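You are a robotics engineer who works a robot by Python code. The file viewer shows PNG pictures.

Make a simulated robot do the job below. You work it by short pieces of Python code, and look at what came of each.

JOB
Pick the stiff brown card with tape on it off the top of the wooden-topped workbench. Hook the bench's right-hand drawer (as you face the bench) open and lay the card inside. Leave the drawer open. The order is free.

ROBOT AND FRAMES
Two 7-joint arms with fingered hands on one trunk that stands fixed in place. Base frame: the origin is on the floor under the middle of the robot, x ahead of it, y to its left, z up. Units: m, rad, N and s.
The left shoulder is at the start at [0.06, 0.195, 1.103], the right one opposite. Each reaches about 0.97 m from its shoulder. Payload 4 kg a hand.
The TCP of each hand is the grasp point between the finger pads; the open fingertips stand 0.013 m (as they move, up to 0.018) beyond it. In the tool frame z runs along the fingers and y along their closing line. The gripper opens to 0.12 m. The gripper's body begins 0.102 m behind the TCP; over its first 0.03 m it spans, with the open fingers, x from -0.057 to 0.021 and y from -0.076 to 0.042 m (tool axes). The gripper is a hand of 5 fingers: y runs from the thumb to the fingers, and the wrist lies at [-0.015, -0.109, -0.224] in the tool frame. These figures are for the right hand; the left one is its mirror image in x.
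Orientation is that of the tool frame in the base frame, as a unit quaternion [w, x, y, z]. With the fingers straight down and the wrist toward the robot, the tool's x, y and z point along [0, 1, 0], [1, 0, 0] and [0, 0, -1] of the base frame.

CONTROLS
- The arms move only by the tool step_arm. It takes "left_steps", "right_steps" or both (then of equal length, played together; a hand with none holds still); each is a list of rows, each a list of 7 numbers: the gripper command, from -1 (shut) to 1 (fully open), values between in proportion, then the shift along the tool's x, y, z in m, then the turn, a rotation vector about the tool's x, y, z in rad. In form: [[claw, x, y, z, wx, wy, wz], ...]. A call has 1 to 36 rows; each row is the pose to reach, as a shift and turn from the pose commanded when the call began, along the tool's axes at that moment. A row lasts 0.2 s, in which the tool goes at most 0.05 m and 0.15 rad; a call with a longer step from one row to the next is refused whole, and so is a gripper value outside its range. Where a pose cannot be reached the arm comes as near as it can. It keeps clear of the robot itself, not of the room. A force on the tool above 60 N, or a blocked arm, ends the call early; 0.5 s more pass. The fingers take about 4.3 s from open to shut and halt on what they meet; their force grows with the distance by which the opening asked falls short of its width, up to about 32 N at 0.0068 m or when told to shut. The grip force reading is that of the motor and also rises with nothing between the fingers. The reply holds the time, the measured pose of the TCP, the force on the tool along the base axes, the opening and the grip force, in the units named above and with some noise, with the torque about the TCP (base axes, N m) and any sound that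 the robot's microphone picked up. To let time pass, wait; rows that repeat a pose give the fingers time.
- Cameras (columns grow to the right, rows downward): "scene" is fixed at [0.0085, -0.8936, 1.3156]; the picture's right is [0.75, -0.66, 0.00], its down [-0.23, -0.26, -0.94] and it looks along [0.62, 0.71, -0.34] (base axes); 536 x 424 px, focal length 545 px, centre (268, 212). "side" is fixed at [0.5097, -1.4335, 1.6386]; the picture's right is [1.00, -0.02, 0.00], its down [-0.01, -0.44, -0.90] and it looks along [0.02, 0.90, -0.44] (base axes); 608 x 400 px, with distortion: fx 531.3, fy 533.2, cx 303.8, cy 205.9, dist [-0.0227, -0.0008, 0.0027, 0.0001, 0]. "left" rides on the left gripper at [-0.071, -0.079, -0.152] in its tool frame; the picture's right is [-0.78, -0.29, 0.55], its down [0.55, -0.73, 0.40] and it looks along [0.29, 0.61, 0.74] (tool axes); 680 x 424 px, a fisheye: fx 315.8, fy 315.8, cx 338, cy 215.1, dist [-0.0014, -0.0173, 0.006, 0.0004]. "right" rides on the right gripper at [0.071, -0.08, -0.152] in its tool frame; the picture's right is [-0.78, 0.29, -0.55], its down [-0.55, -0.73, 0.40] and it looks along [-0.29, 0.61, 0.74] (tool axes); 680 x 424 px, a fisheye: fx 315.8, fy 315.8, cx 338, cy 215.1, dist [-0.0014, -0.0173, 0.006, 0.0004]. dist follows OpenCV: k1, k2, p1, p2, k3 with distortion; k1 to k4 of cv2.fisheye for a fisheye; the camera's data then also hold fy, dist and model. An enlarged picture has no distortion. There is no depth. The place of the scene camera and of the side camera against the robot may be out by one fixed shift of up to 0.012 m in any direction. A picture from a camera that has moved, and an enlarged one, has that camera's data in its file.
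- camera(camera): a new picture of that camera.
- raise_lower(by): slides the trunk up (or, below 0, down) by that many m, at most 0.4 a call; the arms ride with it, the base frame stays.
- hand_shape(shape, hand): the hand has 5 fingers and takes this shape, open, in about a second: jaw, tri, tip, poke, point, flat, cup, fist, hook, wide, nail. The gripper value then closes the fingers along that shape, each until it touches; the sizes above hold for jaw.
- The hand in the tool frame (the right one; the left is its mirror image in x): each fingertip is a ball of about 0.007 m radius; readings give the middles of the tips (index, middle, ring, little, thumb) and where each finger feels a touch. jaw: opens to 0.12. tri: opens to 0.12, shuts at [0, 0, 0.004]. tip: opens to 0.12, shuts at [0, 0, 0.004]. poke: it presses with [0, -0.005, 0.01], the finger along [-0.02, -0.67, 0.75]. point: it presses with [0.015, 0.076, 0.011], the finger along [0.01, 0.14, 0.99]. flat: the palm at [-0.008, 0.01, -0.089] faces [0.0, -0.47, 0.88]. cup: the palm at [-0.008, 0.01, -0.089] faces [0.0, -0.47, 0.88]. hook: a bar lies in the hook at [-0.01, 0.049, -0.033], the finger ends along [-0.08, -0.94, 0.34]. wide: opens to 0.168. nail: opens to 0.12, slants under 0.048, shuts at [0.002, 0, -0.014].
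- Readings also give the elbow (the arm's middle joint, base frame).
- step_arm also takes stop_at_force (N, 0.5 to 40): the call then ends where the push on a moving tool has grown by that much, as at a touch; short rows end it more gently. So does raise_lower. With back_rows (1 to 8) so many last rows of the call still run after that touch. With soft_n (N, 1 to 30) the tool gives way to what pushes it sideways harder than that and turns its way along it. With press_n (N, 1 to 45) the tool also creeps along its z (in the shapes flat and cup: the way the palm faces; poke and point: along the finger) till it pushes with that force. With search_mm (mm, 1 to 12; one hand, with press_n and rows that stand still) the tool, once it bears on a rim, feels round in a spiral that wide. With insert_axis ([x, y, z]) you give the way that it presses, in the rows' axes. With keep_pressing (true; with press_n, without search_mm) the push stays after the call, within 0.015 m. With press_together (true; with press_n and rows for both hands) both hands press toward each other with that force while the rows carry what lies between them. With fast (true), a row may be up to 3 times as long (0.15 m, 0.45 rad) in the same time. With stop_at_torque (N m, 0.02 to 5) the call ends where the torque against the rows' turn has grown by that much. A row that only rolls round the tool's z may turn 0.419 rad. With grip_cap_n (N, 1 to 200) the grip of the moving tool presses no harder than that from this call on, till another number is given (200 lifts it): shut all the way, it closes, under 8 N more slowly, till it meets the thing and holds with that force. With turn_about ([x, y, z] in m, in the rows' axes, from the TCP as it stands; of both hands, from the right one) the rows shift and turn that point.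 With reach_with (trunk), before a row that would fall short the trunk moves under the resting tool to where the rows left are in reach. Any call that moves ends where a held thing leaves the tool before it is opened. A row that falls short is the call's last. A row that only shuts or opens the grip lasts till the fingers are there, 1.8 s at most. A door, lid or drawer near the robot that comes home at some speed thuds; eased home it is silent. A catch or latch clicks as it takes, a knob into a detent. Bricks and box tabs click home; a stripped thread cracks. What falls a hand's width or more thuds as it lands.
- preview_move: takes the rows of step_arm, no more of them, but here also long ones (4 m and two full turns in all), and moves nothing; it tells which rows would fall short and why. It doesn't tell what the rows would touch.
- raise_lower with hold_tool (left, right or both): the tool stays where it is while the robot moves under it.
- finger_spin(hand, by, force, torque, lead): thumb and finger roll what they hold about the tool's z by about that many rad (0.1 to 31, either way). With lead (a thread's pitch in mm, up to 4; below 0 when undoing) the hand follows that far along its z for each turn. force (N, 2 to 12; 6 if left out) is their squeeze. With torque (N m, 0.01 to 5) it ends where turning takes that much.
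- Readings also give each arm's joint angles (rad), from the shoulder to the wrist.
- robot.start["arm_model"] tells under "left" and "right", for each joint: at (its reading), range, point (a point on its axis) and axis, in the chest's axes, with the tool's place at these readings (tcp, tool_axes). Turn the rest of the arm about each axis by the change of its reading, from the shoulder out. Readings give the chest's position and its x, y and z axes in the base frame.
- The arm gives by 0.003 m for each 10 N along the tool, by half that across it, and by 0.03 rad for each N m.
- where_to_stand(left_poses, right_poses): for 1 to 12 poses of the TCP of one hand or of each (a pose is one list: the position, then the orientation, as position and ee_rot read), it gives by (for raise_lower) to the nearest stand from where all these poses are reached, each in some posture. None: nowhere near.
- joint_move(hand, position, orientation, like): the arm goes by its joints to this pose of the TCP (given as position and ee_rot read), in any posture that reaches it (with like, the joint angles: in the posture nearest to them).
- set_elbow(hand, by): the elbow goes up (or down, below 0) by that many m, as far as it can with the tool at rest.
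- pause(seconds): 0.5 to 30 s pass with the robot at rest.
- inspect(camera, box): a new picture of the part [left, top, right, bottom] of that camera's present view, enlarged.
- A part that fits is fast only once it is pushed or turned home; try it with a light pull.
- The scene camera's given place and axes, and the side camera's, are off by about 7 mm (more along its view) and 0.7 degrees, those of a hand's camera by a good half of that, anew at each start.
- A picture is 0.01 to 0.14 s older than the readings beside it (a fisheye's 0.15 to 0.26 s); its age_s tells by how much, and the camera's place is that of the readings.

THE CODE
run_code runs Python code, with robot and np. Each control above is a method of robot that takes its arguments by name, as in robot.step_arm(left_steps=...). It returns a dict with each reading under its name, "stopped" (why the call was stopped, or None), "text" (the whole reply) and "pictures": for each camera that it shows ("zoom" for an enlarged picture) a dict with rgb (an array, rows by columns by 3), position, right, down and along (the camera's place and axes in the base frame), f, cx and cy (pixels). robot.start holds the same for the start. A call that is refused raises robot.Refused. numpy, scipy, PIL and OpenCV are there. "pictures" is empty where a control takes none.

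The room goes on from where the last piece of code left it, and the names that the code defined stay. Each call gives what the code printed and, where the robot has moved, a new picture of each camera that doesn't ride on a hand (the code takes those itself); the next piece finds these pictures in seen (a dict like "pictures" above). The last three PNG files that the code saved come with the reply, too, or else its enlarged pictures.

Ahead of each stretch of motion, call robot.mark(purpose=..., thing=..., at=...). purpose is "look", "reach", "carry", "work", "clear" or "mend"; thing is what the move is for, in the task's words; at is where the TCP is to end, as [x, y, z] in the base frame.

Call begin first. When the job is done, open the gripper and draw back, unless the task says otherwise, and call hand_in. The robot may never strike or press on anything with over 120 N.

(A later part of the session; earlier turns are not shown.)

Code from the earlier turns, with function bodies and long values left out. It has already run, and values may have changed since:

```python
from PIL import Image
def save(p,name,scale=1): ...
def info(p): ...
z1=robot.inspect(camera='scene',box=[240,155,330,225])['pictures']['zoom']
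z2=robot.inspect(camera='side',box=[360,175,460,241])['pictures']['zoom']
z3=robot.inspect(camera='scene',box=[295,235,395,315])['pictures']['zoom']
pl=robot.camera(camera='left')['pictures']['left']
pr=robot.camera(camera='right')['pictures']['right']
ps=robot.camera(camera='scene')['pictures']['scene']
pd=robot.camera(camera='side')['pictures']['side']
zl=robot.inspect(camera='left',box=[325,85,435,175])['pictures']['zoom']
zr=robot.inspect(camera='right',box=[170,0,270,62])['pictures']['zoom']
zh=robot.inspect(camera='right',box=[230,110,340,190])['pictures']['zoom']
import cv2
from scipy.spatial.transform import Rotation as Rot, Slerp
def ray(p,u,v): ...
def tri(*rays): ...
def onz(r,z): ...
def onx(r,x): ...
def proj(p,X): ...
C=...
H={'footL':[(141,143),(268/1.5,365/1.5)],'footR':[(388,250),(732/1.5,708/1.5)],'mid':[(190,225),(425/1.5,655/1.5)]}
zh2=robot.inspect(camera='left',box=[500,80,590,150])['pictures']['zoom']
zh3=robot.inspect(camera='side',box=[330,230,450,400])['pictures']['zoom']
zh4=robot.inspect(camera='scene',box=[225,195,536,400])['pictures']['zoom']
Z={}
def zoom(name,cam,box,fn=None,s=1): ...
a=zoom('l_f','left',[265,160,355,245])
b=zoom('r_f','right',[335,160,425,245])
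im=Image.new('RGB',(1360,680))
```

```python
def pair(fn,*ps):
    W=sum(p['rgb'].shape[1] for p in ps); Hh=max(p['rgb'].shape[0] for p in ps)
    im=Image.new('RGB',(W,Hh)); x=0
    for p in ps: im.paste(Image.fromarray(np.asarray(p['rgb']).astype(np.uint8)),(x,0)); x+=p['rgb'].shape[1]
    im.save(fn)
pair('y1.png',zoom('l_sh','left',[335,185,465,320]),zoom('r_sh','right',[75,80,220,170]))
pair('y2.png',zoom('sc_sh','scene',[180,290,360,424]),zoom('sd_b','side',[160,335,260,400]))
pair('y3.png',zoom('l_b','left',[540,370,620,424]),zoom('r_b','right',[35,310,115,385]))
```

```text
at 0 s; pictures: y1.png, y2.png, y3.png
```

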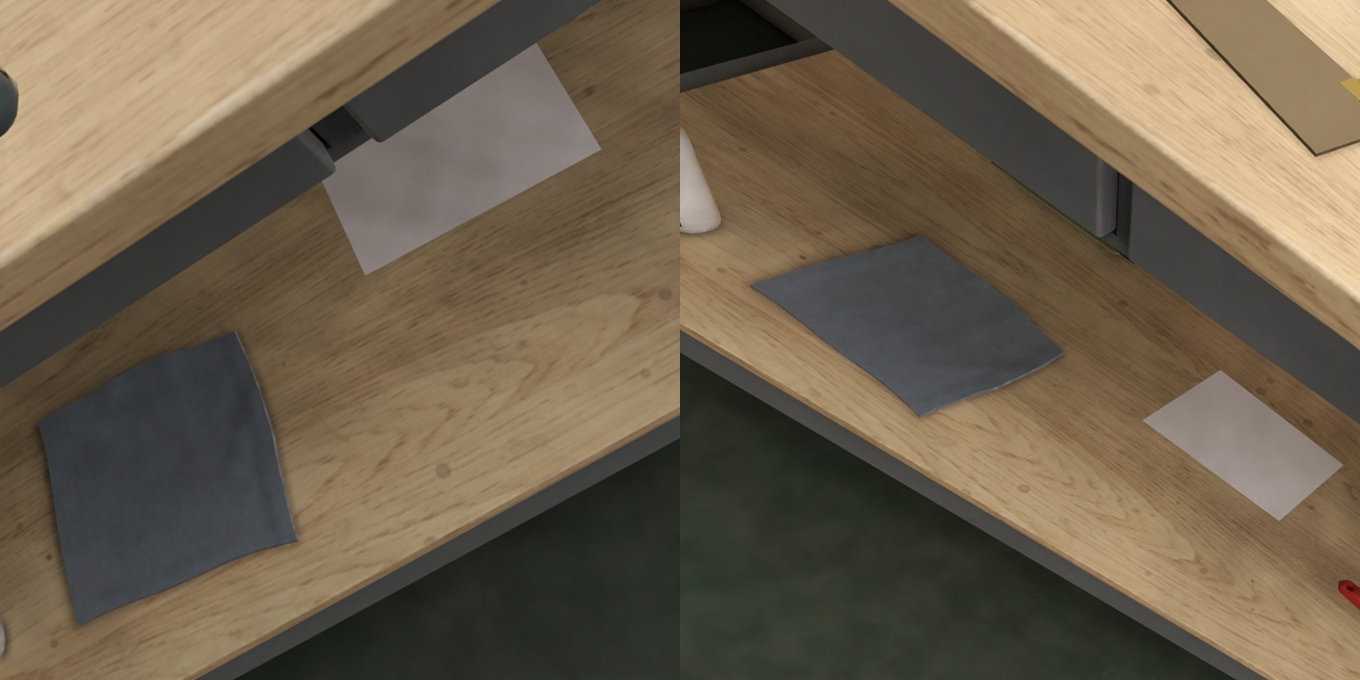

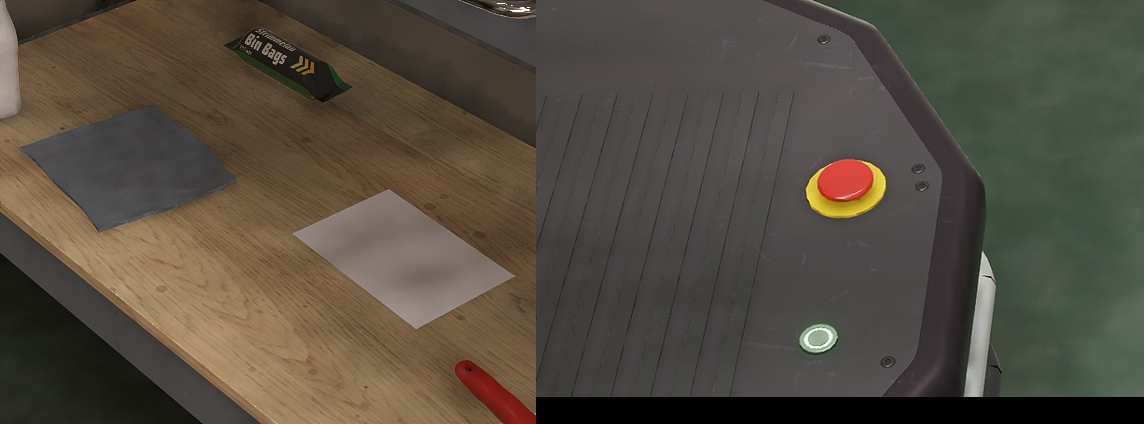

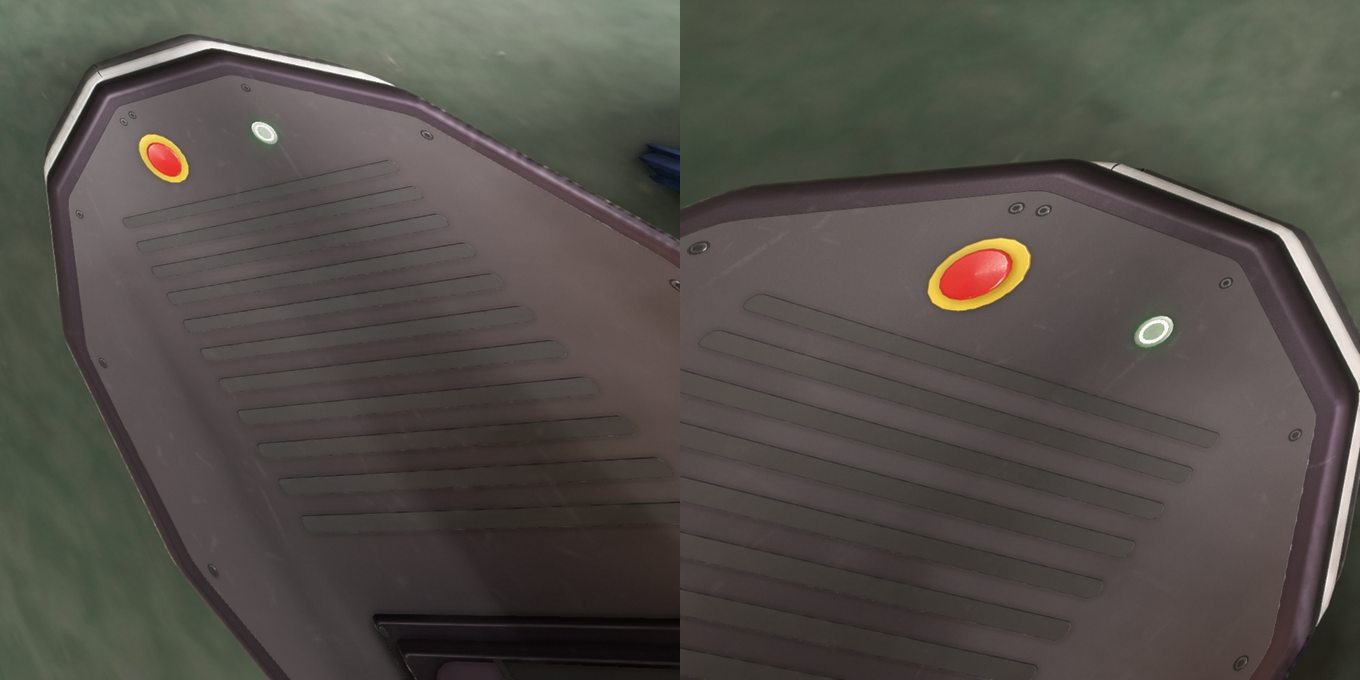

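```python
from scipy.optimize import least_squares
for n,p,c in [('z1',z1,'scene'),('z2',z2,'side'),('z3',z3,'scene'),('zl',zl,'left'),('zr',zr,'right'),('zh',zh,'right'),('zh2',zh2,'left'),('zh3',zh3,'side'),('zh4',zh4,'scene'),('pl',pl,'left'),('pr',pr,'right'),('ps',ps,'scene'),('pd',pd,'side')]:
    q=dict(p); q['cam']=c; Z[n]=q
def Rq(q): return Rot.from_quat([q[1],q[2],q[3],q[0]])
def qR(R): x=R.as_quat(); return [float(x[3]),float(x[0]),float(x[1]),float(x[2])]
S=robot.start
def tips(st,h): return np.array(st[h+'_position'])+Rq(st[h+'_ee_rot']).apply(np.array(st[h+'_fingertips']))
obs={}
for k,v in C.items(): obs[k]=list(zip(['z1','z2','zl','zr'],v))
def four(k,a,b,c,d): obs[k]=[('sc_sl',a),('sd_sl',(b[0]-536,b[1])),('l_sl',c),('r_sl',(d[0]-680,d[1]))]
four('s1',(34,221),(592,122),(254,576),(753,337))
four('s2',(146,186),(749,124),(164,495),(876,233))
four('s3',(349,261),(804,265),(441,295),(1200,519))
four('s4',(235,299),(632,262),(571,361),(1112,643))
four('s5',(197,170),(829,123),(117,463),(925,179))
four('s6',(289,137),(983,118),(38,410),(1006,84))
four('s7',(502,197),(1079,258),(255,225),(1299,334))
four('s8',(415,234),(912,263),(361,263),(1245,442))
obs['p1']=[('sc_sh',(293,234)),('l_sh',(366,275)),('r_sh',(1143-680,420))]
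obs['p2']=[('sc_sh',(416,329)),('l_sh',(601,149)),('r_sh',(1279-680,520))]
obs['p3']=[('sc_sh',(515,276)),('r_sh',(1343-680,465))]
obs['c1']=[('sc_sh',(21,148)),('l_sh',(80,626)),('r_sh',(752-680,286))]
obs['c2']=[('sc_sh',(99,231)),('l_sh',(297,541)),('r_sh',(919-680,416))]
obs['c3']=[('sc_sh',(236,181)),('l_sh',(236,331)),('r_sh',(1063-680,353))]
obs['g']=[('sd_b',(818.5-536,338.5)),('l_b',(264,132.5)),('r_b',(1154.5-680,331))]
obs['b1']=[('sd_b',(918.5-536,168.5)),('l_b',(124,121.5)),('r_b',(1017-680,208))]
obs['b2']=[('sd_b',(922.5-536,186)),('l_b',(132.5,115)),('r_b',(1044-680,210.5))]
obs['b3']=[('sd_b',(888-536,361.5)),('l_b',(246,87.5)),('r_b',(1226-680,283))]
obs['b4']=[('sd_b',(824-536,39.5)),('l_b',(79.5,214)),('r_b',(699-680,248))]
obs['footL']=[('z3',(141,143)),('zh',(268/1.5,365/1.5))]
obs['footR']=[('z3',(388,250)),('zh',(732/1.5,708/1.5))]
obs['mid']=[('z3',(186,225)),('zh',(425/1.5,655/1.5)),('zh2',(463/1.5,606/1.5))]
TL,TR=tips(S,'left'),tips(S,'right')
known=[(TR[4],'sd_rh',(230/1.5,483/1.5)),(TL[4],'sd_rh',(554/1.5,87/1.5)),(TL[0],'sd_rh',(848/1.5,96/1.5)),(TR[3],'sd_rh',(614/1.5,477/1.5)),
(TL[4],'sd_lh',(276/1.5,501/1.5)),(TL[0],'sd_lh',(627/1.5,511/1.5)),
(TL[4],'sc_h',(81/2,392/2)),(TL[0],'sc_h',(420/2,358/2)),(TR[4],'sc_h',(433/2,721/2)),(TR[0],'sc_h',(851/2,636/2)),(TR[1],'sc_h',(893/2,647/2)),(TR[2],'sc_h',(937/2,641/2)),(TR[3],'sc_h',(980/2,582/2)),
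(TL[0],'l_f',(476,367)),(TL[1],'l_f',(344,463)),(TL[2],'l_f',(188,531)),(TR[0],'r_f',(822-680,390)),(TR[1],'r_f',(952-680,485)),(TR[2],'r_f',(1104-680,552))]
cams=['scene','side','left','right']
def loc(p,uv):
    o,d=ray(p,*uv); M=np.array([p['right'],p['down'],p['along']]).T
    return o,M,np.linalg.solve(M,d)
names=list(obs)
OB=[(i,cams.index(Z[n]['cam']),*loc(Z[n],uv),(3 if k in('footL','footR','mid') else 1)) for i,k in enumerate(names) for n,uv in obs[k]]
KN=[(X,cams.index(Z[n]['cam']),*loc(Z[n],uv)) for X,n,uv in known]
X0=np.array([tri(*[ray(Z[n],*uv) for n,uv in obs[k]])[0] for k in names])
def res(x):
    cp=x[:24].reshape(4,6); sh=x[24:27]; zt=x[27]; P=x[28:].reshape(-1,3); r=[]
    Rs=[Rot.from_rotvec(c[3:]).as_matrix() for c in cp]
    def e(X,ci,o,M,d):
        oo=o+M@cp[ci,:3]+(sh if ci<2 else 0); dd=M@Rs[ci]@d; v=X-oo; L=np.linalg.norm(v); return np.cross(v/L,dd),L
    for i,ci,o,M,d,w in OB: r+=list(e(P[i],ci,o,M,d)[0]/(0.0006*w))
    for X,ci,o,M,d in KN: a,L=e(X,ci,o,M,d); r+=list(a*L/(0.001 if ci<2 else 0.0006))
    for ci in range(4):
        s=1 if ci<2 else 0.55
        r+=list(cp[ci,:3]/(np.array([.004,.004,.007])*s))+list(cp[ci,3:]/(0.008*s))
    r+=list(sh/0.006)
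    for i,k in enumerate(names):
        if k[0]=='s' or k.startswith('tape'): r.append((P[i,2]-zt)/0.0005)
    return np.array(r)
sol=least_squares(res,np.r_[np.zeros(27),0.9,X0.ravel()])
print(sol.cost,len(sol.fun)); CP=sol.x[:24].reshape(4,6); SH=sol.x[24:27]; print(CP,SH,sol.x[27])
sd=np.sqrt(np.diag(np.linalg.inv(sol.jac.T@sol.jac)))
P=dict(zip(names,sol.x[28:].reshape(-1,3)))
for i,k in enumerate(names): print(k,P[k],sd[28+3*i:31+3*i])
def fix(p,cam=None):
    cam=cam or p['cam']; ci=cams.index(cam); q=dict(p); M=np.array([p['right'],p['down'],p['along']]).T
    q['position']=np.array(p['position'])+M@CP[ci,:3]+(SH if ci<2 else 0)
    M2=M@Rot.from_rotvec(CP[ci,3:]).as_matrix(); q['right'],q['down'],q['along']=M2.T; q['cam']=cam
    return q
```

```text
24.416504562216854 379
[[ 0.0003  0.0027 -0.008  -0.0017  0.0028  0.0015]
 [ 0.0015 -0.0013  0.0041  0.0001  0.0049 -0.0014]
 [-0.0007 -0.0034 -0.0006 -0.002   0.0029  0.0034]
 [-0.003  -0.0032 -0.0052  0.0069 -0.0066 -0.0068]] [-0.0011 -0.0022 -0.0025] 0.8998277630997091
nearL [0.8524 0.1079 0.9024] [0.0012 0.0009 0.0011]
farL [0.9245 0.125  0.9019] [0.0014 0.001  0.0012]
nearR [ 0.8247 -0.0084  0.9025] [0.001  0.0006 0.001 ]
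farR [ 0.9096 -0.0209  0.9022] [0.0012 0.0007 0.0011]
tape1 [ 0.9023 -0.0423  0.8998] [0.0012 0.0007 0.0011]
tape2 [ 0.8795 -0.0389  0.8998] [0.0011 0.0007 0.0011]
s1 [ 0.8251 -0.1348  0.8998] [0.001  0.0006 0.001 ]
s2 [ 0.9002 -0.1391  0.9001] [0.0012 0.0007 0.0011]
s3 [ 0.894  -0.2661  0.8997] [0.0012 0.0007 0.0011]
s4 [ 0.8183 -0.2621  0.8998] [0.001  0.0006 0.001 ]
s5 [ 0.9397 -0.1383  0.8999] [0.0013 0.0007 0.0011]
s6 [ 1.0152 -0.1361  0.8999] [0.0015 0.0008 0.0012]
s7 [ 1.0192 -0.2629  0.8998] [0.0015 0.0009 0.0012]
s8 [ 0.9438 -0.2657  0.8998] [0.0013 0.0008 0.0011]
p1 [1.018  0.2044 0.2435] [0.0031 0.0025 0.0041]
p2 [1.0042 0.0052 0.2436] [0.0029 0.0019 0.0037]
p3 [ 1.1426 -0.0053  0.2443] [0.0039 0.0023 0.0044]
c1 [0.8853 0.5402 0.2472] [0.0029 0.004  0.0046]
c2 [0.8588 0.3465 0.2458] [0.0025 0.0028 0.004 ]
c3 [1.0345 0.3197 0.2468] [0.0033 0.003  0.0044]
g [ 0.2169 -0.0596  0.2531] [0.0017 0.0013 0.0032]
b1 [0.2586 0.0776 0.2525] [0.0017 0.0015 0.0034]
b2 [0.2624 0.0629 0.2521] [0.0017 0.0014 0.0034]
b3 [ 0.2583 -0.077   0.2524] [0.0017 0.0012 0.0032]
b4 [0.1851 0.1972 0.2519] [0.0018 0.0018 0.0036]
footL [ 0.8042 -0.165   0.7973] [0.0032 0.0014 0.0031]
footR [ 0.8041 -0.2937  0.7975] [0.0028 0.0013 0.0027]
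mid [ 0.7614 -0.2291  0.7986] [0.0017 0.001  0.002 ]
at 0 s; pictures: none, as the robot has not moved
```

```python
F={k:fix(v) for k,v in Z.items()}
print('top edge')
for n,uv in [('zh',(40/1.5,0)),('zh',(1019/1.5,725/1.5)),('zh2',(0,700/1.5)),('zh2',(1010/1.5,0)),('zr',(0,595/1.5)),('zh3',(540/1.5,482/1.5)),('z1',(0,268))]:
    print(n,onz(ray(F[n],*uv),0.899))
for xe in (0.75,0.755,0.76):
    print('under',xe,onx(ray(F['zh'],0,130/1.5),xe),onx(ray(F['z3'],0,8),xe),onx(ray(F['z3'],535,233),xe))
print('corner low',onx(ray(F['zh3'],536/1.5,529/1.5),0.755))
for uv in [(80,250),(885,648),(908,500),(80,150)]: print('drawer',onx(ray(F['zh4'],uv[0]/2,uv[1]/2),0.806))
print(tri(ray(F['zh4'],40,125),ray(F['l_sh'],380,141),ray(F['r_sh'],1130-680,258)))
print('left drawer corner',tri(ray(F['l_sh'],330,176),ray(F['r_sh'],1100-680,236)))
print('handle outline')
for uv in [(425,672),(440,638),(245,520),(280,495),(220,455),(275,440),(610,778),(620,742),(680,775),(670,730)]:
    print(uv,onz(ray(F['zh'],uv[0]/1.5,uv[1]/1.5),0.798))
print('kink',onz(ray(F['zl'],232/1.5,611/1.5),0.9023),onz(ray(F['z2'],343,148),0.9023))
for uv in [(507,342),(603,271),(560,434),(660,365)]: print(onz(ray(F['zl'],uv[0]/1.5,uv[1]/1.5),0.9))
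pair('y1.png',zoom('t1','scene',[285,175,320,203]),zoom('t2','side',[405,203,437,224]))
pair('y2.png',zoom('t3','left',[378,90,425,125]),zoom('t4','right',[222,18,256,52]))
```

```text
top edge
zh [ 0.7469 -0.1081  0.899 ]
zh [ 0.7512 -0.3294  0.899 ]
zh2 [ 0.7473 -0.107   0.899 ]
zh2 [ 0.7503 -0.319   0.899 ]
zr [0.7476 0.0755 0.899 ]
zh3 [ 0.7491 -0.6511  0.899 ]
z1 [0.75   0.0498 0.899 ]
under 0.75 [ 0.75   -0.1093  0.863 ] [ 0.75   -0.1351  0.8631] [ 0.75   -0.3958  0.863 ]
under 0.755 [ 0.755  -0.1079  0.8578] [ 0.755  -0.1299  0.8601] [ 0.755  -0.3924  0.86  ]
under 0.76 [ 0.76   -0.1065  0.8526] [ 0.76   -0.1248  0.8571] [ 0.76  -0.389  0.857]
corner low [ 0.755  -0.6353  0.8487]
drawer [0.806  0.0909 0.7469]
drawer [ 0.806  -0.5483  0.7411]
drawer [ 0.806  -0.5479  0.8266]
drawer [0.806  0.0893 0.8268]
(array([0.8019, 0.0865, 0.7479]), array([0.0016, 0.0015, 0.0023]))
left drawer corner (array([0.8115, 0.1153, 0.7331]), array([0.0015, 0.0015]))
handle outline
(425, 672) [ 0.757  -0.2307  0.798 ]
(440, 638) [ 0.7676 -0.2293  0.798 ]
(245, 520) [ 0.7624 -0.1817  0.798 ]
(280, 495) [ 0.7742 -0.1841  0.798 ]
(220, 455) [ 0.7734 -0.1693  0.798 ]
(275, 440) [ 0.7865 -0.1762  0.798 ]
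(610, 778) [ 0.7633 -0.2773  0.798 ]
(620, 742) [ 0.7738 -0.2751  0.798 ]
(680, 775) [ 0.7764 -0.2907  0.798 ]
(670, 730) [ 0.7859 -0.2835  0.798 ]
kink [0.9178 0.0959 0.9023] [0.9172 0.0937 0.9023]
[0.9339 0.0185 0.9   ]
[ 0.9326 -0.0049  0.9   ]
[0.901  0.0209 0.9   ]
[ 0.899  -0.0022  0.9   ]
at 0 s; pictures: y1.png, y2.png
```

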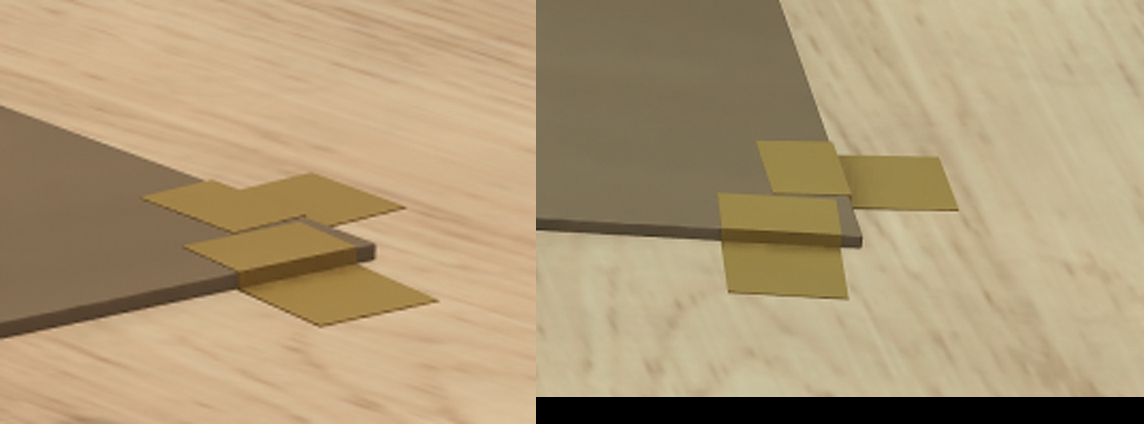

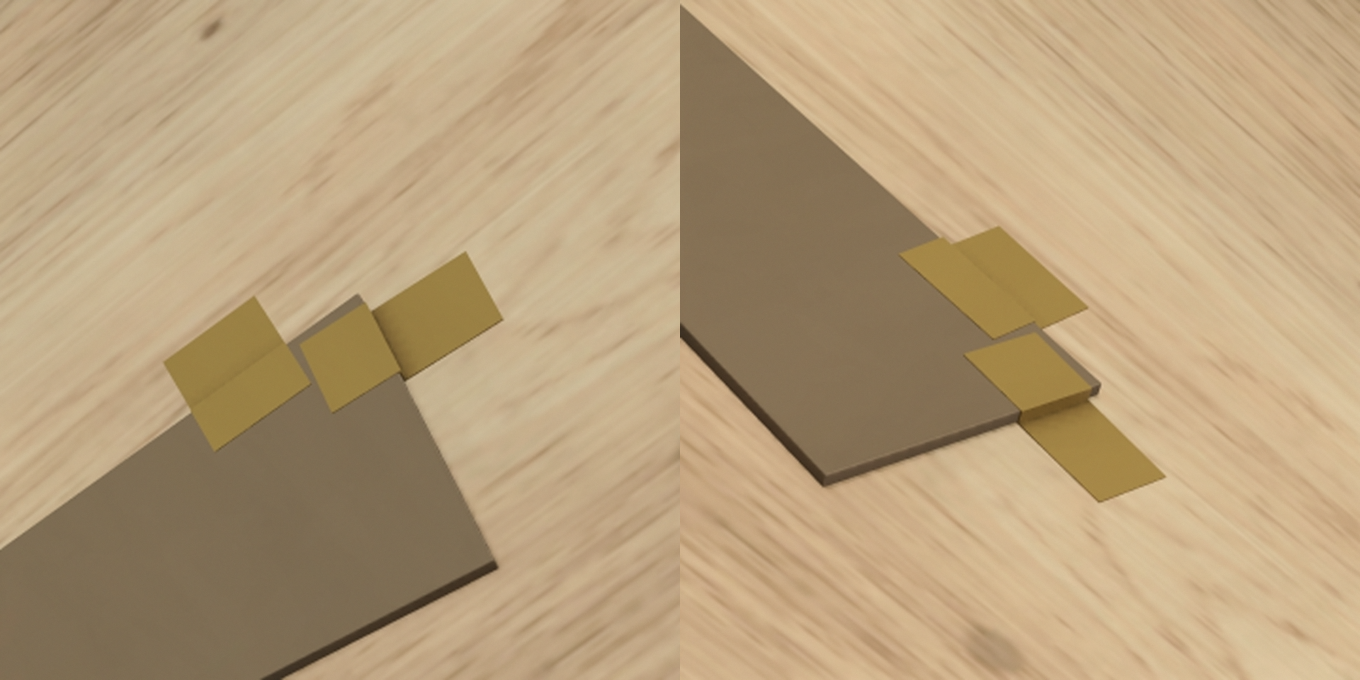

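```python
R0=Rot.from_matrix(np.array([[0,1,0],[1,0,0],[0,0,-1]]).T)
def ori(yaw=0,pitch=0,roll=0):
    # pitch>0: fingers lean forward (+x)
    return Rot.from_euler('z',yaw,degrees=True)*Rot.from_euler('y',-pitch,degrees=True)*Rot.from_euler('x',roll,degrees=True)*R0
def rel(p0,Ra,p,R,g): return [float(g)]+list(map(float,Ra.inv().apply(np.array(p)-p0)))+list(map(float,(Ra.inv()*R).as_rotvec()))
for p,R in [([0.878,0.055,0.912],ori(-8.6,1.5)),([0.882,0.08,0.912],ori(-8.6,1.5))]:
    print(robot.where_to_stand(left_poses=[p+qR(R)])['text'])
    print(robot.preview_move(left_steps=[rel(np.array(S['left_position']),Rq(S['left_ee_rot']),p,R,1)])['text'])
for pit in (90,75,60,45):
    R=ori(0,pit); p=np.array([0.762,-0.229,0.798])-R.apply([-0.01,0.049,-0.033])
    print(pit,p,robot.preview_move(right_steps=[rel(np.array(S['right_position']),Rq(S['right_ee_rot']),pp,R,1) for pp in (p+[-0.1,0,0.03],p,p+[-0.26,0,0],p+[-0.32,0,0.05])])['text'])
```

```text
by: None
every row is in reach
left fingertips at the last pose, as now bent (base frame): [[0.943, 0.039, 0.91], [0.945, 0.056, 0.91], [0.948, 0.073, 0.915], [0.951, 0.088, 0.933], [0.811, 0.065, 0.909]]
by: None
every row is in reach
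left fingertips at the last pose, as now bent (base frame): [[0.947, 0.064, 0.91], [0.949, 0.081, 0.91], [0.952, 0.098, 0.915], [0.955, 0.113, 0.933], [0.815, 0.09, 0.909]]
90 [ 0.795 -0.219  0.749] every row is in reach
right fingertips at the last pose, as now bent (base frame): [[0.48, -0.213, 0.867], [0.48, -0.23, 0.867], [0.475, -0.247, 0.868], [0.457, -0.262, 0.869], [0.477, -0.219, 0.733]]
75 [ 0.7812 -0.219   0.7421] every row is in reach
right fingertips at the last pose, as now bent (base frame): [[0.483, -0.213, 0.856], [0.483, -0.23, 0.856], [0.478, -0.247, 0.859], [0.461, -0.262, 0.864], [0.446, -0.219, 0.728]]
60 [ 0.7661 -0.219   0.7391] right hand would fall short: row 4 (row 4: the arm would meet the robot's body; short by 0.039 m and 0.0 rad; another posture of the arm reaches the last pose; with reach_with the robot looks for a place from which the rows are in reach)
right fingertips at the last pose, as now bent (base frame): [[0.484, -0.213, 0.845], [0.484, -0.23, 0.845], [0.48, -0.247, 0.849], [0.465, -0.262, 0.859], [0.414, -0.219, 0.731]]
45 [ 0.7507 -0.219   0.74  ] right hand would fall short: row 4 (row 4: the arm would meet the robot's body; short by 0.037 m and 0.0 rad; the last pose is in reach with the trunk moved by -0.4 m; with reach_with the robot looks for a place from which the rows are in reach)
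right fingertips at the last pose, as now bent (base frame): [[0.481, -0.213, 0.835], [0.481, -0.23, 0.835], [0.478, -0.247, 0.839], [0.466, -0.262, 0.852], [0.385, -0.219, 0.742]]
at 0 s; pictures: scene, side
```

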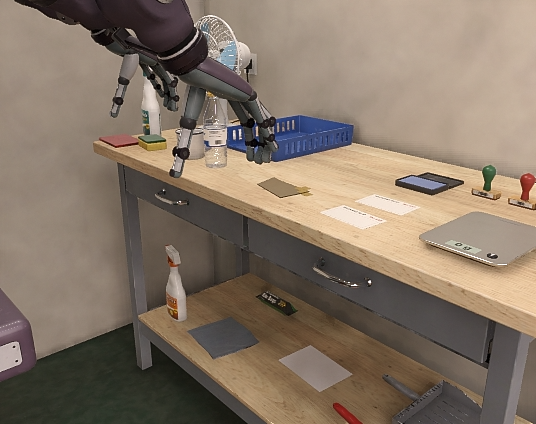

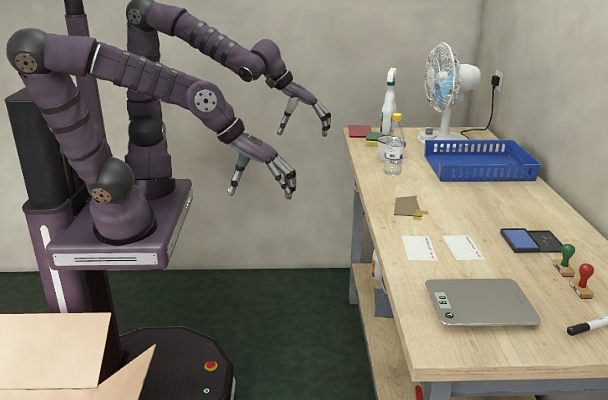

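```python
robot.mark(purpose='reach',thing="the bench's right-hand drawer",at=[0.77,-0.219,0.74])
st=robot.hand_shape(shape='hook',hand='right'); print(st['text'])
zoom('sd_hk','side',[215,120,315,210],'z1.png',1.5)
zoom('sc_hk','scene',[150,50,310,180],'z2.png',1.5)
save(robot.camera(camera='right')['pictures']['right'],'z3.png',1.5)
```

```text
time_s: 1.6
left_position: [0.5494, 0.1048, 1.1255]
left_ee_rot: [-0.001, 0.707, 0.707, 0.0]
left_wrist_force: [0.1, -0.3, 0.2]
left_ft_torque: [0.0, 0.05, 0.01]
left_finger_gap: 0.1199
left_finger_force: 0.1
left_shape: jaw
left_fingertips: [[-0.0058, 0.0671, 0.0054], [0.0114, 0.0668, 0.0052], [0.0277, 0.0686, -0.0001], [0.0433, 0.0688, -0.0183], [0.0004, -0.0673, 0.0021]]
left_joint angles: [-1.564, 0.351, -1.216, 2.046, -0.426, 0.517, 0.658]
left_elbow: [0.0955, 0.1816, 1.4544]
right_position: [0.4399, -0.2943, 1.1131]
right_ee_rot: [-0.002, 0.707, 0.707, 0.0]
right_wrist_force: [-1.2, 0.7, 0.2]
right_ft_torque: [0.0, -0.01, -0.02]
right_finger_gap: 0.0402
right_finger_force: 0.1
right_shape: hook
right_fingertips: [[0.0063, 0.0378, -0.0165], [-0.0104, 0.0426, -0.0082], [-0.0282, 0.0409, -0.0115], [-0.0458, 0.0288, -0.0291], [0.0548, 0.0677, -0.0469]]
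right_joint angles: [0.182, -0.342, 0.232, 2.344, -0.487, 0.531, 0.293]
right_elbow: [-0.0214, -0.2865, 1.4344]
trunk travel left (down, up): [-0.525, 0.065]
chest position: [0.0017, -0.0004, 1.102]
chest axes: [[1.0, 0.0, -0.0009], [0.0, 1.0, 0.0005], [0.0009, -0.0005, 1.0]]
at 2 s; pictures: scene, side, z1.png, z2.png, z3.png
```

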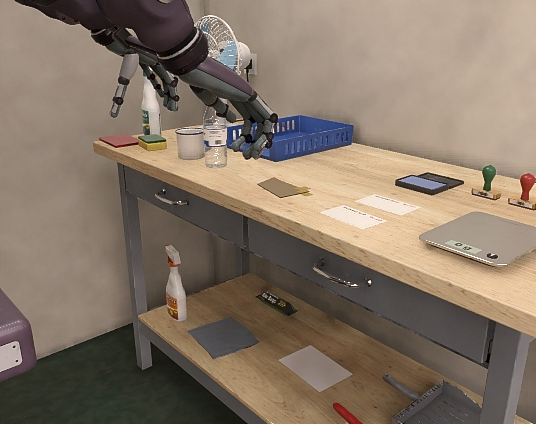

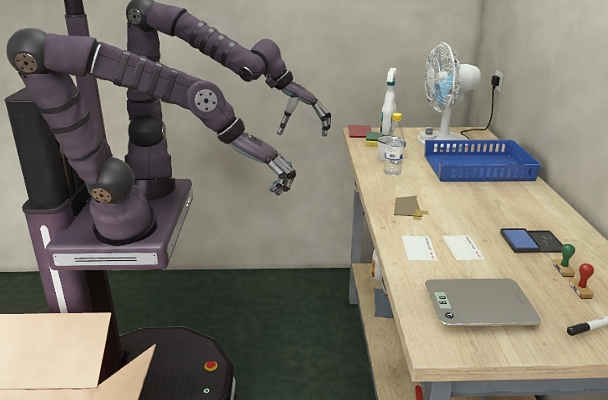

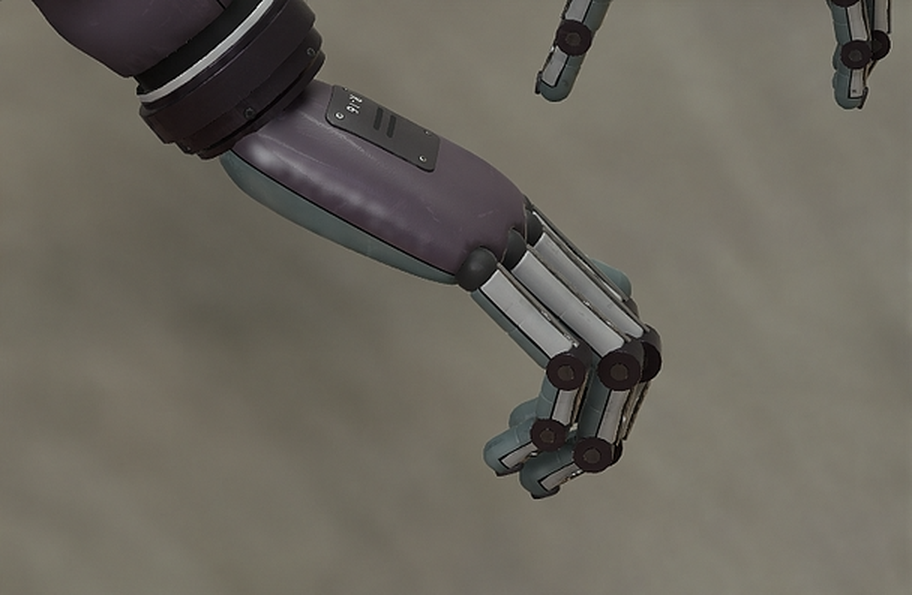

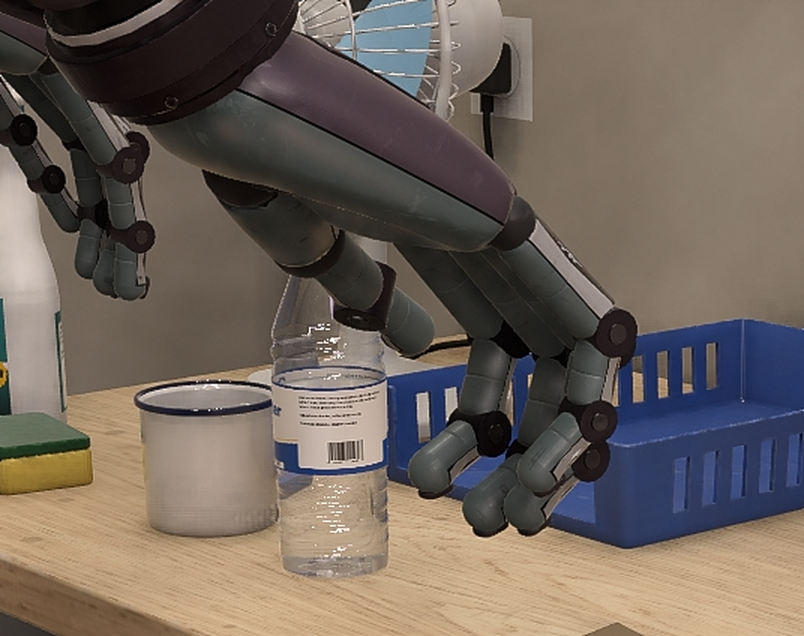

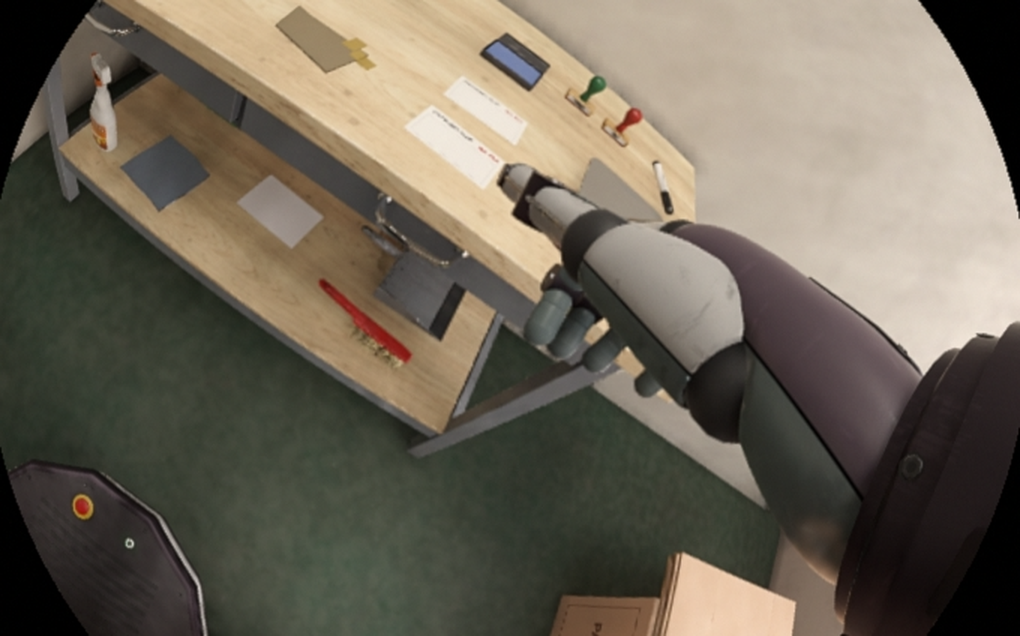

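```python
def ony(r,y): o,d=r; return o+d*(y-o[1])/d[1]
pR=np.array(st['right_position']); RR=Rq(st['right_ee_rot'])
f=fix(Z['sd_hk'])
for n,uv,xt in [('ringPIP',(620,372),-0.036),('ringDIP',(592,456),-0.036),('litPIP',(566,373),-0.053),('litDIP',(547,435),-0.053),('litMCP',(476,270),-0.047),('ringMCP',(508,250),-0.028),('midMCP',(521,225),-0.01),('midPIP',(641,358),-0.018),('midDIP',(603,450),-0.018),('littip',(501,456),-0.046),('ringtip',(538,478),-0.028)]:
    print(n,RR.inv().apply(ony(ray(f,uv[0]/1.5,uv[1]/1.5),pR[1]+xt)-pR))
f=fix(Z['sc_hk'])
for n,uv,xt in [('idxDIP',(494,435),-0.002),('idxPIP',(513,338),-0.002),('idxtip',(432,472),0.006),('litPIP',(619,335),-0.053),('litDIP',(598,422),-0.053)]:
    print(n,RR.inv().apply(ony(ray(f,uv[0]/1.5,uv[1]/1.5),pR[1]+xt)-pR))
f=fix(Z['sd_lh']); pL=np.array(S['left_position']); RL=Rq(S['left_ee_rot'])
for n,uv,xt in [('idxMCP',(545,258),-0.008),('idxPIP',(623,385),-0.015),('idxDIP',(636,462),-0.015),('midPIP',(661,361),0.003),('midDIP',(659,451),0.003)]:
    print('L',n,RL.inv().apply(ony(ray(f,uv[0]/1.5,uv[1]/1.5),pL[1]+xt)-pL))
```

```text
ringPIP [-0.0358  0.0708 -0.054 ]
ringDIP [-0.0359  0.0611 -0.0227]
litPIP [-0.0528  0.0528 -0.061 ]
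litDIP [-0.0529  0.0461 -0.0384]
litMCP [-0.0467  0.0233 -0.0957]
ringMCP [-0.0277  0.0334 -0.0953]
midMCP [-0.0097  0.0375 -0.0974]
midPIP [-0.0179  0.0781 -0.0515]
midDIP [-0.018   0.0648 -0.0168]
littip [-0.0459  0.0302 -0.0275]
ringtip [-0.028   0.0422 -0.0108]
idxDIP [-0.0019  0.0566 -0.0257]
idxPIP [-0.0018  0.0643 -0.0537]
idxtip [ 0.006   0.0392 -0.0157]
litPIP [-0.0528  0.0606 -0.0623]
litDIP [-0.0529  0.0528 -0.0386]
L idxMCP [-0.008   0.0344 -0.0937]
L idxPIP [-0.015   0.0638 -0.0472]
L idxDIP [-0.015   0.0693 -0.0172]
L midPIP [ 0.003   0.0791 -0.051 ]
L midDIP [ 0.003   0.0792 -0.0157]
at 2 s; pictures: none, as the robot has not moved
```

```python
from scipy.optimize import minimize
from scipy.spatial import cKDTree
fing={'i':[(0.008,0.033,-0.094),(0.007,0.063,-0.053),(0.0065,0.055,-0.0262),(0.0063,0.0378,-0.0165)],
'm':[(-0.0104,0.036,-0.098),(-0.0104,0.0767,-0.052),(-0.0104,0.0635,-0.0175),(-0.0104,0.0426,-0.0082)],
'r':[(-0.029,0.032,-0.096),(-0.0285,0.0695,-0.0545),(-0.0283,0.060,-0.023),(-0.0282,0.0409,-0.0115)],
'l':[(-0.048,0.022,-0.096),(-0.047,0.0525,-0.062),(-0.046,0.046,-0.039),(-0.0458,0.0288,-0.0291)],
't':[(0.045,0.02,-0.075),(0.05,0.045,-0.055),(0.0548,0.0677,-0.0469)]}
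HP=[];HR=[];HN=[]
for k,v in fing.items():
    v=np.array(v); rr=[0.009,0.009,0.008,0.007] if k!='t' else [0.01,0.01,0.009]
    for j in range(len(v)-1):
        for t in np.linspace(0,1,9): HP.append(v[j]*(1-t)+v[j+1]*t); HR.append(rr[j]*(1-t)+rr[j+1]*t); HN.append(k)
HP=np.array(HP);HR=np.array(HR);HN=np.array(HN)
bar=np.array([(0.805,0.064),(0.780,0.058),(0.768,0.046),(0.762,0),(0.768,-0.046),(0.780,-0.058),(0.805,-0.064)])
BP=np.array([[*(bar[j]*(1-t)+bar[j+1]*t),0.798] for j in range(6) for t in np.linspace(0,1,25)])+[0,-0.2293,0]
BT=cKDTree(BP)
def clr(p,R,det=False):
    W=R.apply(HP)+p
    db=BT.query(W)[0]-HR-0.0053; df=0.805-W[:,0]-HR
    a=0.749-W[:,0]; b=0.862-W[:,2]
    dt=np.where((a>0)&(b>0),np.hypot(a,b),np.maximum(a,b))-HR
    if det: return dict(bar={k:round(float(db[HN==k].min()),4) for k in 'imrlt'},face=round(float(df.min()),4),top=round(float(dt.min()),4))
    return min(db.min(),df.min(),dt.min())
def hori(yaw,pit,roll): return Rot.from_euler('z',yaw,degrees=True)*Rot.from_euler('x',roll,degrees=True)*Rot.from_euler('y',-pit,degrees=True)*R0
ref=np.array([-0.02,0.036,-0.02])  # middle of the finger ends
def pose(x,z,yaw,pit,roll,y=-0.2293): R=hori(yaw,pit,roll); return np.array([x,y,z])-R.apply(ref),R
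import heapq
def widest(yaw,roll,pit,zg):
    xs=np.arange(0.73,0.80,0.002); zs=np.arange(zg,0.835,0.002)
    G=np.array([[clr(*pose(x,z,yaw,pit,roll)) for z in zs] for x in xs])
    best=np.full(G.shape,-1.);h=[(-G[0,j],0,j) for j in range(len(zs))];heapq.heapify(h)
    while h:
        c,i,j=heapq.heappop(h);c=-c
        if c<=best[i,j]: continue
        best[i,j]=c
        for di in(-1,0,1):
            for dj in(-1,0,1):
                a,b=i+di,j+dj
                if 0<=a<len(xs) and 0<=b<len(zs) and best[a,b]<min(c,G[a,b]): heapq.heappush(h,(-min(c,G[a,b]),a,b))
    m=xs>0.772; return round(best[m,0].max(),4),round(xs[m][G[m,0].argmax()],3),round(G[m,0].max(),4)
for yaw in(0,8,14):
    for roll in(0,-8):
        print(yaw,roll,[(pit,*map(float,widest(yaw,roll,pit,0.794))) for pit in(70,80,90,100)])
```

```text
0 0 [(70, -0.0059, 0.788, -0.0033), (80, -0.0046, 0.788, -0.0045), (90, -0.0058, 0.792, -0.0058), (100, -0.0054, 0.774, -0.0054)]
0 -8 [(70, -0.0042, 0.788, -0.0033), (80, -0.0031, 0.788, -0.0031), (90, -0.0038, 0.79, -0.0038), (100, -0.0066, 0.794, -0.0066)]
8 0 [(70, -0.0059, 0.786, -0.0013), (80, -0.0046, 0.788, -0.0014), (90, -0.0049, 0.792, -0.0049), (100, -0.0082, 0.774, -0.0082)]
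8 -8 [(70, -0.0044, 0.786, -0.0005), (80, -0.002, 0.788, -0.0012), (90, -0.0022, 0.79, -0.0022), (100, -0.0064, 0.794, -0.0064)]
14 0 [(70, -0.0059, 0.786, 0.0006), (80, -0.0043, 0.786, -0.0009), (90, -0.0042, 0.792, -0.0042), (100, -0.0095, 0.796, -0.0095)]
14 -8 [(70, -0.0044, 0.786, 0.0007), (80, -0.0014, 0.786, 0.0006), (90, -0.0017, 0.788, -0.0017), (100, -0.0062, 0.794, -0.0062)]
at 2 s; pictures: none, as the robot has not moved
```

```python
def pathclr(Wp,n=10):
    out=[]
    for a,b in zip(Wp[:-1],Wp[1:]):
        out.append(min(clr(*pose(*(np.array(a)*(1-t)+np.array(b)*t))) for t in np.linspace(0,1,n)))
    return np.array(out)
for yaw,roll in [(8,-5),(12,-5),(12,-10),(16,-5),(16,-10),(20,-8),(20,-14)]:
    def mk(v): return [(0.72,v[0],yaw,v[1],roll),(v[2],v[3],yaw,v[4],roll),(v[5],v[6],yaw,v[7],roll),(v[8],v[9],yaw,v[10],roll),(v[11],0.795,yaw,70,roll)]
    v0=np.array([0.817,95,0.765,0.817,95,0.78,0.812,88,0.786,0.803,78,0.786]); sc=np.array([.003,4,.003,.003,4,.003,.003,4,.003,.003,4,.003])
    def cost(u):
        c=pathclr(mk(v0+u*sc),7); return np.sum(np.exp(-c/0.002))+0.002*np.sum(u**2)
    r=minimize(cost,np.zeros(12),method='Powell',options=dict(maxfev=700))
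    Wp=mk(v0+r.x*sc); print(yaw,roll,pathclr(Wp)); print(np.array(Wp)[:,[0,1,3]].tolist().__repr__()[:0],np.array(Wp)[:,[0,1,3]].ravel())
    p,R=pose(*Wp[-1]); print('  ',clr(p,R,True)); print('  tips',(R.apply([fing[k][-1] for k in 'imrlt'])+p).ravel())
```

```text
8 -5 [ 0.0013  0.0006  0.0004 -0.0002]
 [ 0.72    0.817  95.      0.7747  0.8173 95.0018  0.7805  0.8116 88.0016
  0.7866  0.803  82.8566  0.7864  0.795  70.    ]
   {'bar': {'i': 0.007, 'm': 0.0216, 'r': 0.0205, 'l': -0.0002, 't': 0.0163}, 'face': -0.0002, 'top': 0.0098}
  tips [ 0.7866 -0.2028  0.7932  0.7982 -0.2178  0.7963  0.797  -0.2359  0.7974
  0.7791 -0.2566  0.7936  0.7612 -0.1542  0.8273]
12 -5 [0.0018 0.0008 0.0007 0.001 ]
 [ 0.72    0.817  95.      0.7725  0.8178 94.9916  0.7785  0.812  87.9998
  0.7861  0.8033 78.1487  0.7858  0.795  70.    ]
   {'bar': {'i': 0.0047, 'm': 0.0201, 'r': 0.0205, 'l': 0.001, 't': 0.0183}, 'face': 0.001, 'top': 0.0098}
  tips [ 0.7842 -0.2028  0.7932  0.7969 -0.217   0.7963  0.797  -0.2351  0.7974
  0.7805 -0.257   0.7936  0.7555 -0.1561  0.8273]
12 -10 [0.0066 0.0018 0.0019 0.0013]
 [ 0.72    0.817  95.      0.7602  0.8185 94.9967  0.7797  0.812  88.
  0.7854  0.803  78.      0.7856  0.795  70.    ]
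   {'bar': {'i': 0.0036, 'm': 0.0196, 'r': 0.0203, 'l': 0.0013, 't': 0.0176}, 'face': 0.0013, 'top': 0.0112}
  tips [ 0.784  -0.2031  0.7909  0.7966 -0.2169  0.7955  0.7967 -0.2349  0.7981
  0.7803 -0.2571  0.7959  0.7548 -0.1536  0.8204]
16 -5 [0.0022 0.0013 0.0013 0.0018]
 [ 0.72    0.817  95.      0.7703  0.8182 94.9961  0.7775  0.8119 88.0006
  0.7853  0.803  82.5431  0.7847  0.795  70.    ]
   {'bar': {'i': 0.0018, 'm': 0.018, 'r': 0.0198, 'l': 0.0018, 't': 0.0213}, 'face': 0.0018, 'top': 0.0098}
  tips [ 0.7812 -0.203   0.7932  0.7948 -0.2162  0.7963  0.7962 -0.2343  0.7974
  0.7813 -0.2573  0.7936  0.7493 -0.1584  0.8273]
16 -10 [0.0041 0.0041 0.0025 0.0014]
 [ 0.72    0.817  95.      0.7704  0.8177 94.9953  0.7847  0.8121 99.5094
  0.7846  0.8032 80.0504  0.7852  0.795  70.    ]
   {'bar': {'i': 0.0014, 'm': 0.0181, 'r': 0.0203, 'l': 0.0027, 't': 0.0199}, 'face': 0.0014, 'top': 0.0112}
  tips [ 0.7818 -0.2032  0.7909  0.7953 -0.2162  0.7955  0.7966 -0.2341  0.7981
  0.7818 -0.2574  0.7959  0.7491 -0.156   0.8204]
20 -8 [0.0038 0.004  0.0017 0.0005]
 [  0.72     0.817   95.       0.7679   0.8185  95.029    0.7848   0.8127
 103.5312   0.7852   0.803   81.7917   0.7857   0.795   70.    ]
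   {'bar': {'i': 0.0005, 'm': 0.0178, 'r': 0.0211, 'l': 0.0048, 't': 0.0221}, 'face': 0.0005, 'top': 0.0106}
  tips [ 0.7805 -0.2034  0.7918  0.7949 -0.2155  0.7958  0.7975 -0.2334  0.7978
  0.7843 -0.2576  0.795   0.745  -0.1595  0.8232]
20 -14 [ 0.0065  0.0038  0.0011 -0.    ]
 [  0.72     0.8171  95.       0.7763   0.821  105.4162   0.7842   0.812
  93.4752   0.7856   0.803   78.0002   0.7863   0.795   70.    ]
   {'bar': {'i': -0.0, 'm': 0.0177, 'r': 0.0216, 'l': 0.006, 't': 0.0206}, 'face': -0.0, 'top': 0.0126}
  tips [ 0.7812 -0.2039  0.7891  0.7955 -0.2155  0.7948  0.798  -0.2331  0.7986
  0.7849 -0.2574  0.7977  0.7447 -0.1572  0.8147]
at 2 s; pictures: none, as the robot has not moved
```

```python
from scipy.interpolate import CubicSpline, PchipInterpolator
cmd={h:(np.array(st[h+'_position']),Rq(st[h+'_ee_rot'])) for h in('left','right')}
def traj(h,wps,v=0.04,w=0.12,ease=True,n=None,start=None):
    # wps: list of (p,R,g); smooth path from the commanded pose
    p0,Ra=start or cmd[h]
    Ps=np.array([p0]+[np.array(a[0],float) for a in wps]); Rs=[Ra]+[a[1] for a in wps]; Gs=[wps[0][2]]+[a[2] for a in wps]
    RV=np.array([(Ra.inv()*r).as_rotvec() for r in Rs])
    d=[max(np.linalg.norm(Ps[i+1]-Ps[i])/v,(Rs[i].inv()*Rs[i+1]).magnitude()/w,1e-3) for i in range(len(wps))]
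    s=np.r_[0,np.cumsum(d)]; fp=PchipInterpolator(s,Ps); fr=PchipInterpolator(s,RV)
    n=n or int(np.ceil(s[-1]*(1.25 if ease else 1)))
    u=np.arange(1,n+1)/n
    if ease:
        a=0.2; u=np.where(u<a,u**2/(2*a),np.where(u>1-a,1-a-(1-u)**2/(2*a),u-a/2))/(1-a)
    return [(fp(x),Ra*Rot.from_rotvec(fr(x)),float(np.interp(x,s,Gs))) for x in u*s[-1]]
def rows(h,T): return [rel(*cmd[h],*t) for t in T]
def show(s,hs=('left','right')):
    print('t',s['time_s'],'stopped',s['stopped'],'chest',s['chest position'])
    for l in s['text'].split('\n'):
        if any(l.startswith(h) for h in hs) or not l.startswith(('left','right','time','trunk','chest')): print('  ',l)
def go(T,**kw):
    global st
    st=robot.step_arm(**{h+'_steps':rows(h,t) for h,t in T.items()},**kw)
    for h,t in T.items():
        if st['stopped'] or 'press_n' in kw or 'soft_n' in kw: cmd[h]=(np.array(st[h+'_position']),Rq(st[h+'_ee_rot']))
        else: cmd[h]=(np.array(t[-1][0]),t[-1][1])
        print(h,'err',np.array(st[h+'_position'])-t[-1][0],np.degrees((Rq(st[h+'_ee_rot'])*t[-1][1].inv()).as_rotvec()))
    show(st,tuple(T)); return st
HW=[(0.715,0.820,16,96,-10),(0.771,0.818,16,96,-10),(0.783,0.812,16,93,-10),(0.7847,0.803,16,80,-10),(0.785,0.795,16,70,-10)]
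PW=[(*pose(*w),1) for w in HW]
for a in PW: print(a[0],a[0]+a[1].apply([-0.015,-0.109,-0.224]))
ext=[(a[0]+[-0.25,0,0],a[1],1) for a in PW[::-1]]
print(robot.preview_move(right_steps=rows('right',PW+ext))['text'])
T=traj('right',[(PW[0][0]+[-0.09,-0.015,0.03],hori(14,85,-9),1),PW[0]]); print(len(T))
print(robot.preview_move(right_steps=rows('right',T+PW[1:]+ext))['text'])
```

```text
[ 0.7339 -0.2095  0.7833] [ 0.5411 -0.3039  0.6561]
[ 0.7899 -0.2095  0.7813] [ 0.5971 -0.3039  0.6541]
[ 0.8003 -0.2102  0.7742] [ 0.6006 -0.3046  0.658 ]
[ 0.7941 -0.2132  0.7612] [ 0.5712 -0.3048  0.6964]
[ 0.7877 -0.2154  0.7515] [ 0.5549 -0.3022  0.7287]
every row is in reach
right fingertips at the last pose, as now bent (base frame): [[0.461, -0.203, 0.818], [0.472, -0.216, 0.827], [0.474, -0.234, 0.828], [0.464, -0.258, 0.817], [0.413, -0.162, 0.836]]
19
right hand would fall short: row 7, 8, 9, 10, 15, 16, 17, 18, 19, 20, 21, 22, 23, 24, 25, 26, 27, 28 (row 7: joint 2, 4 at its end (1 is at the shoulder); short by 0.01 m and 0.052 rad; another posture of the arm reaches the last pose; with reach_with the robot looks for a place from which the rows are in reach)
right fingertips at the last pose, as now bent (base frame): [[0.461, -0.203, 0.818], [0.472, -0.216, 0.827], [0.474, -0.234, 0.828], [0.464, -0.258, 0.817], [0.413, -0.162, 0.836]]
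at 2 s; pictures: scene, side
```

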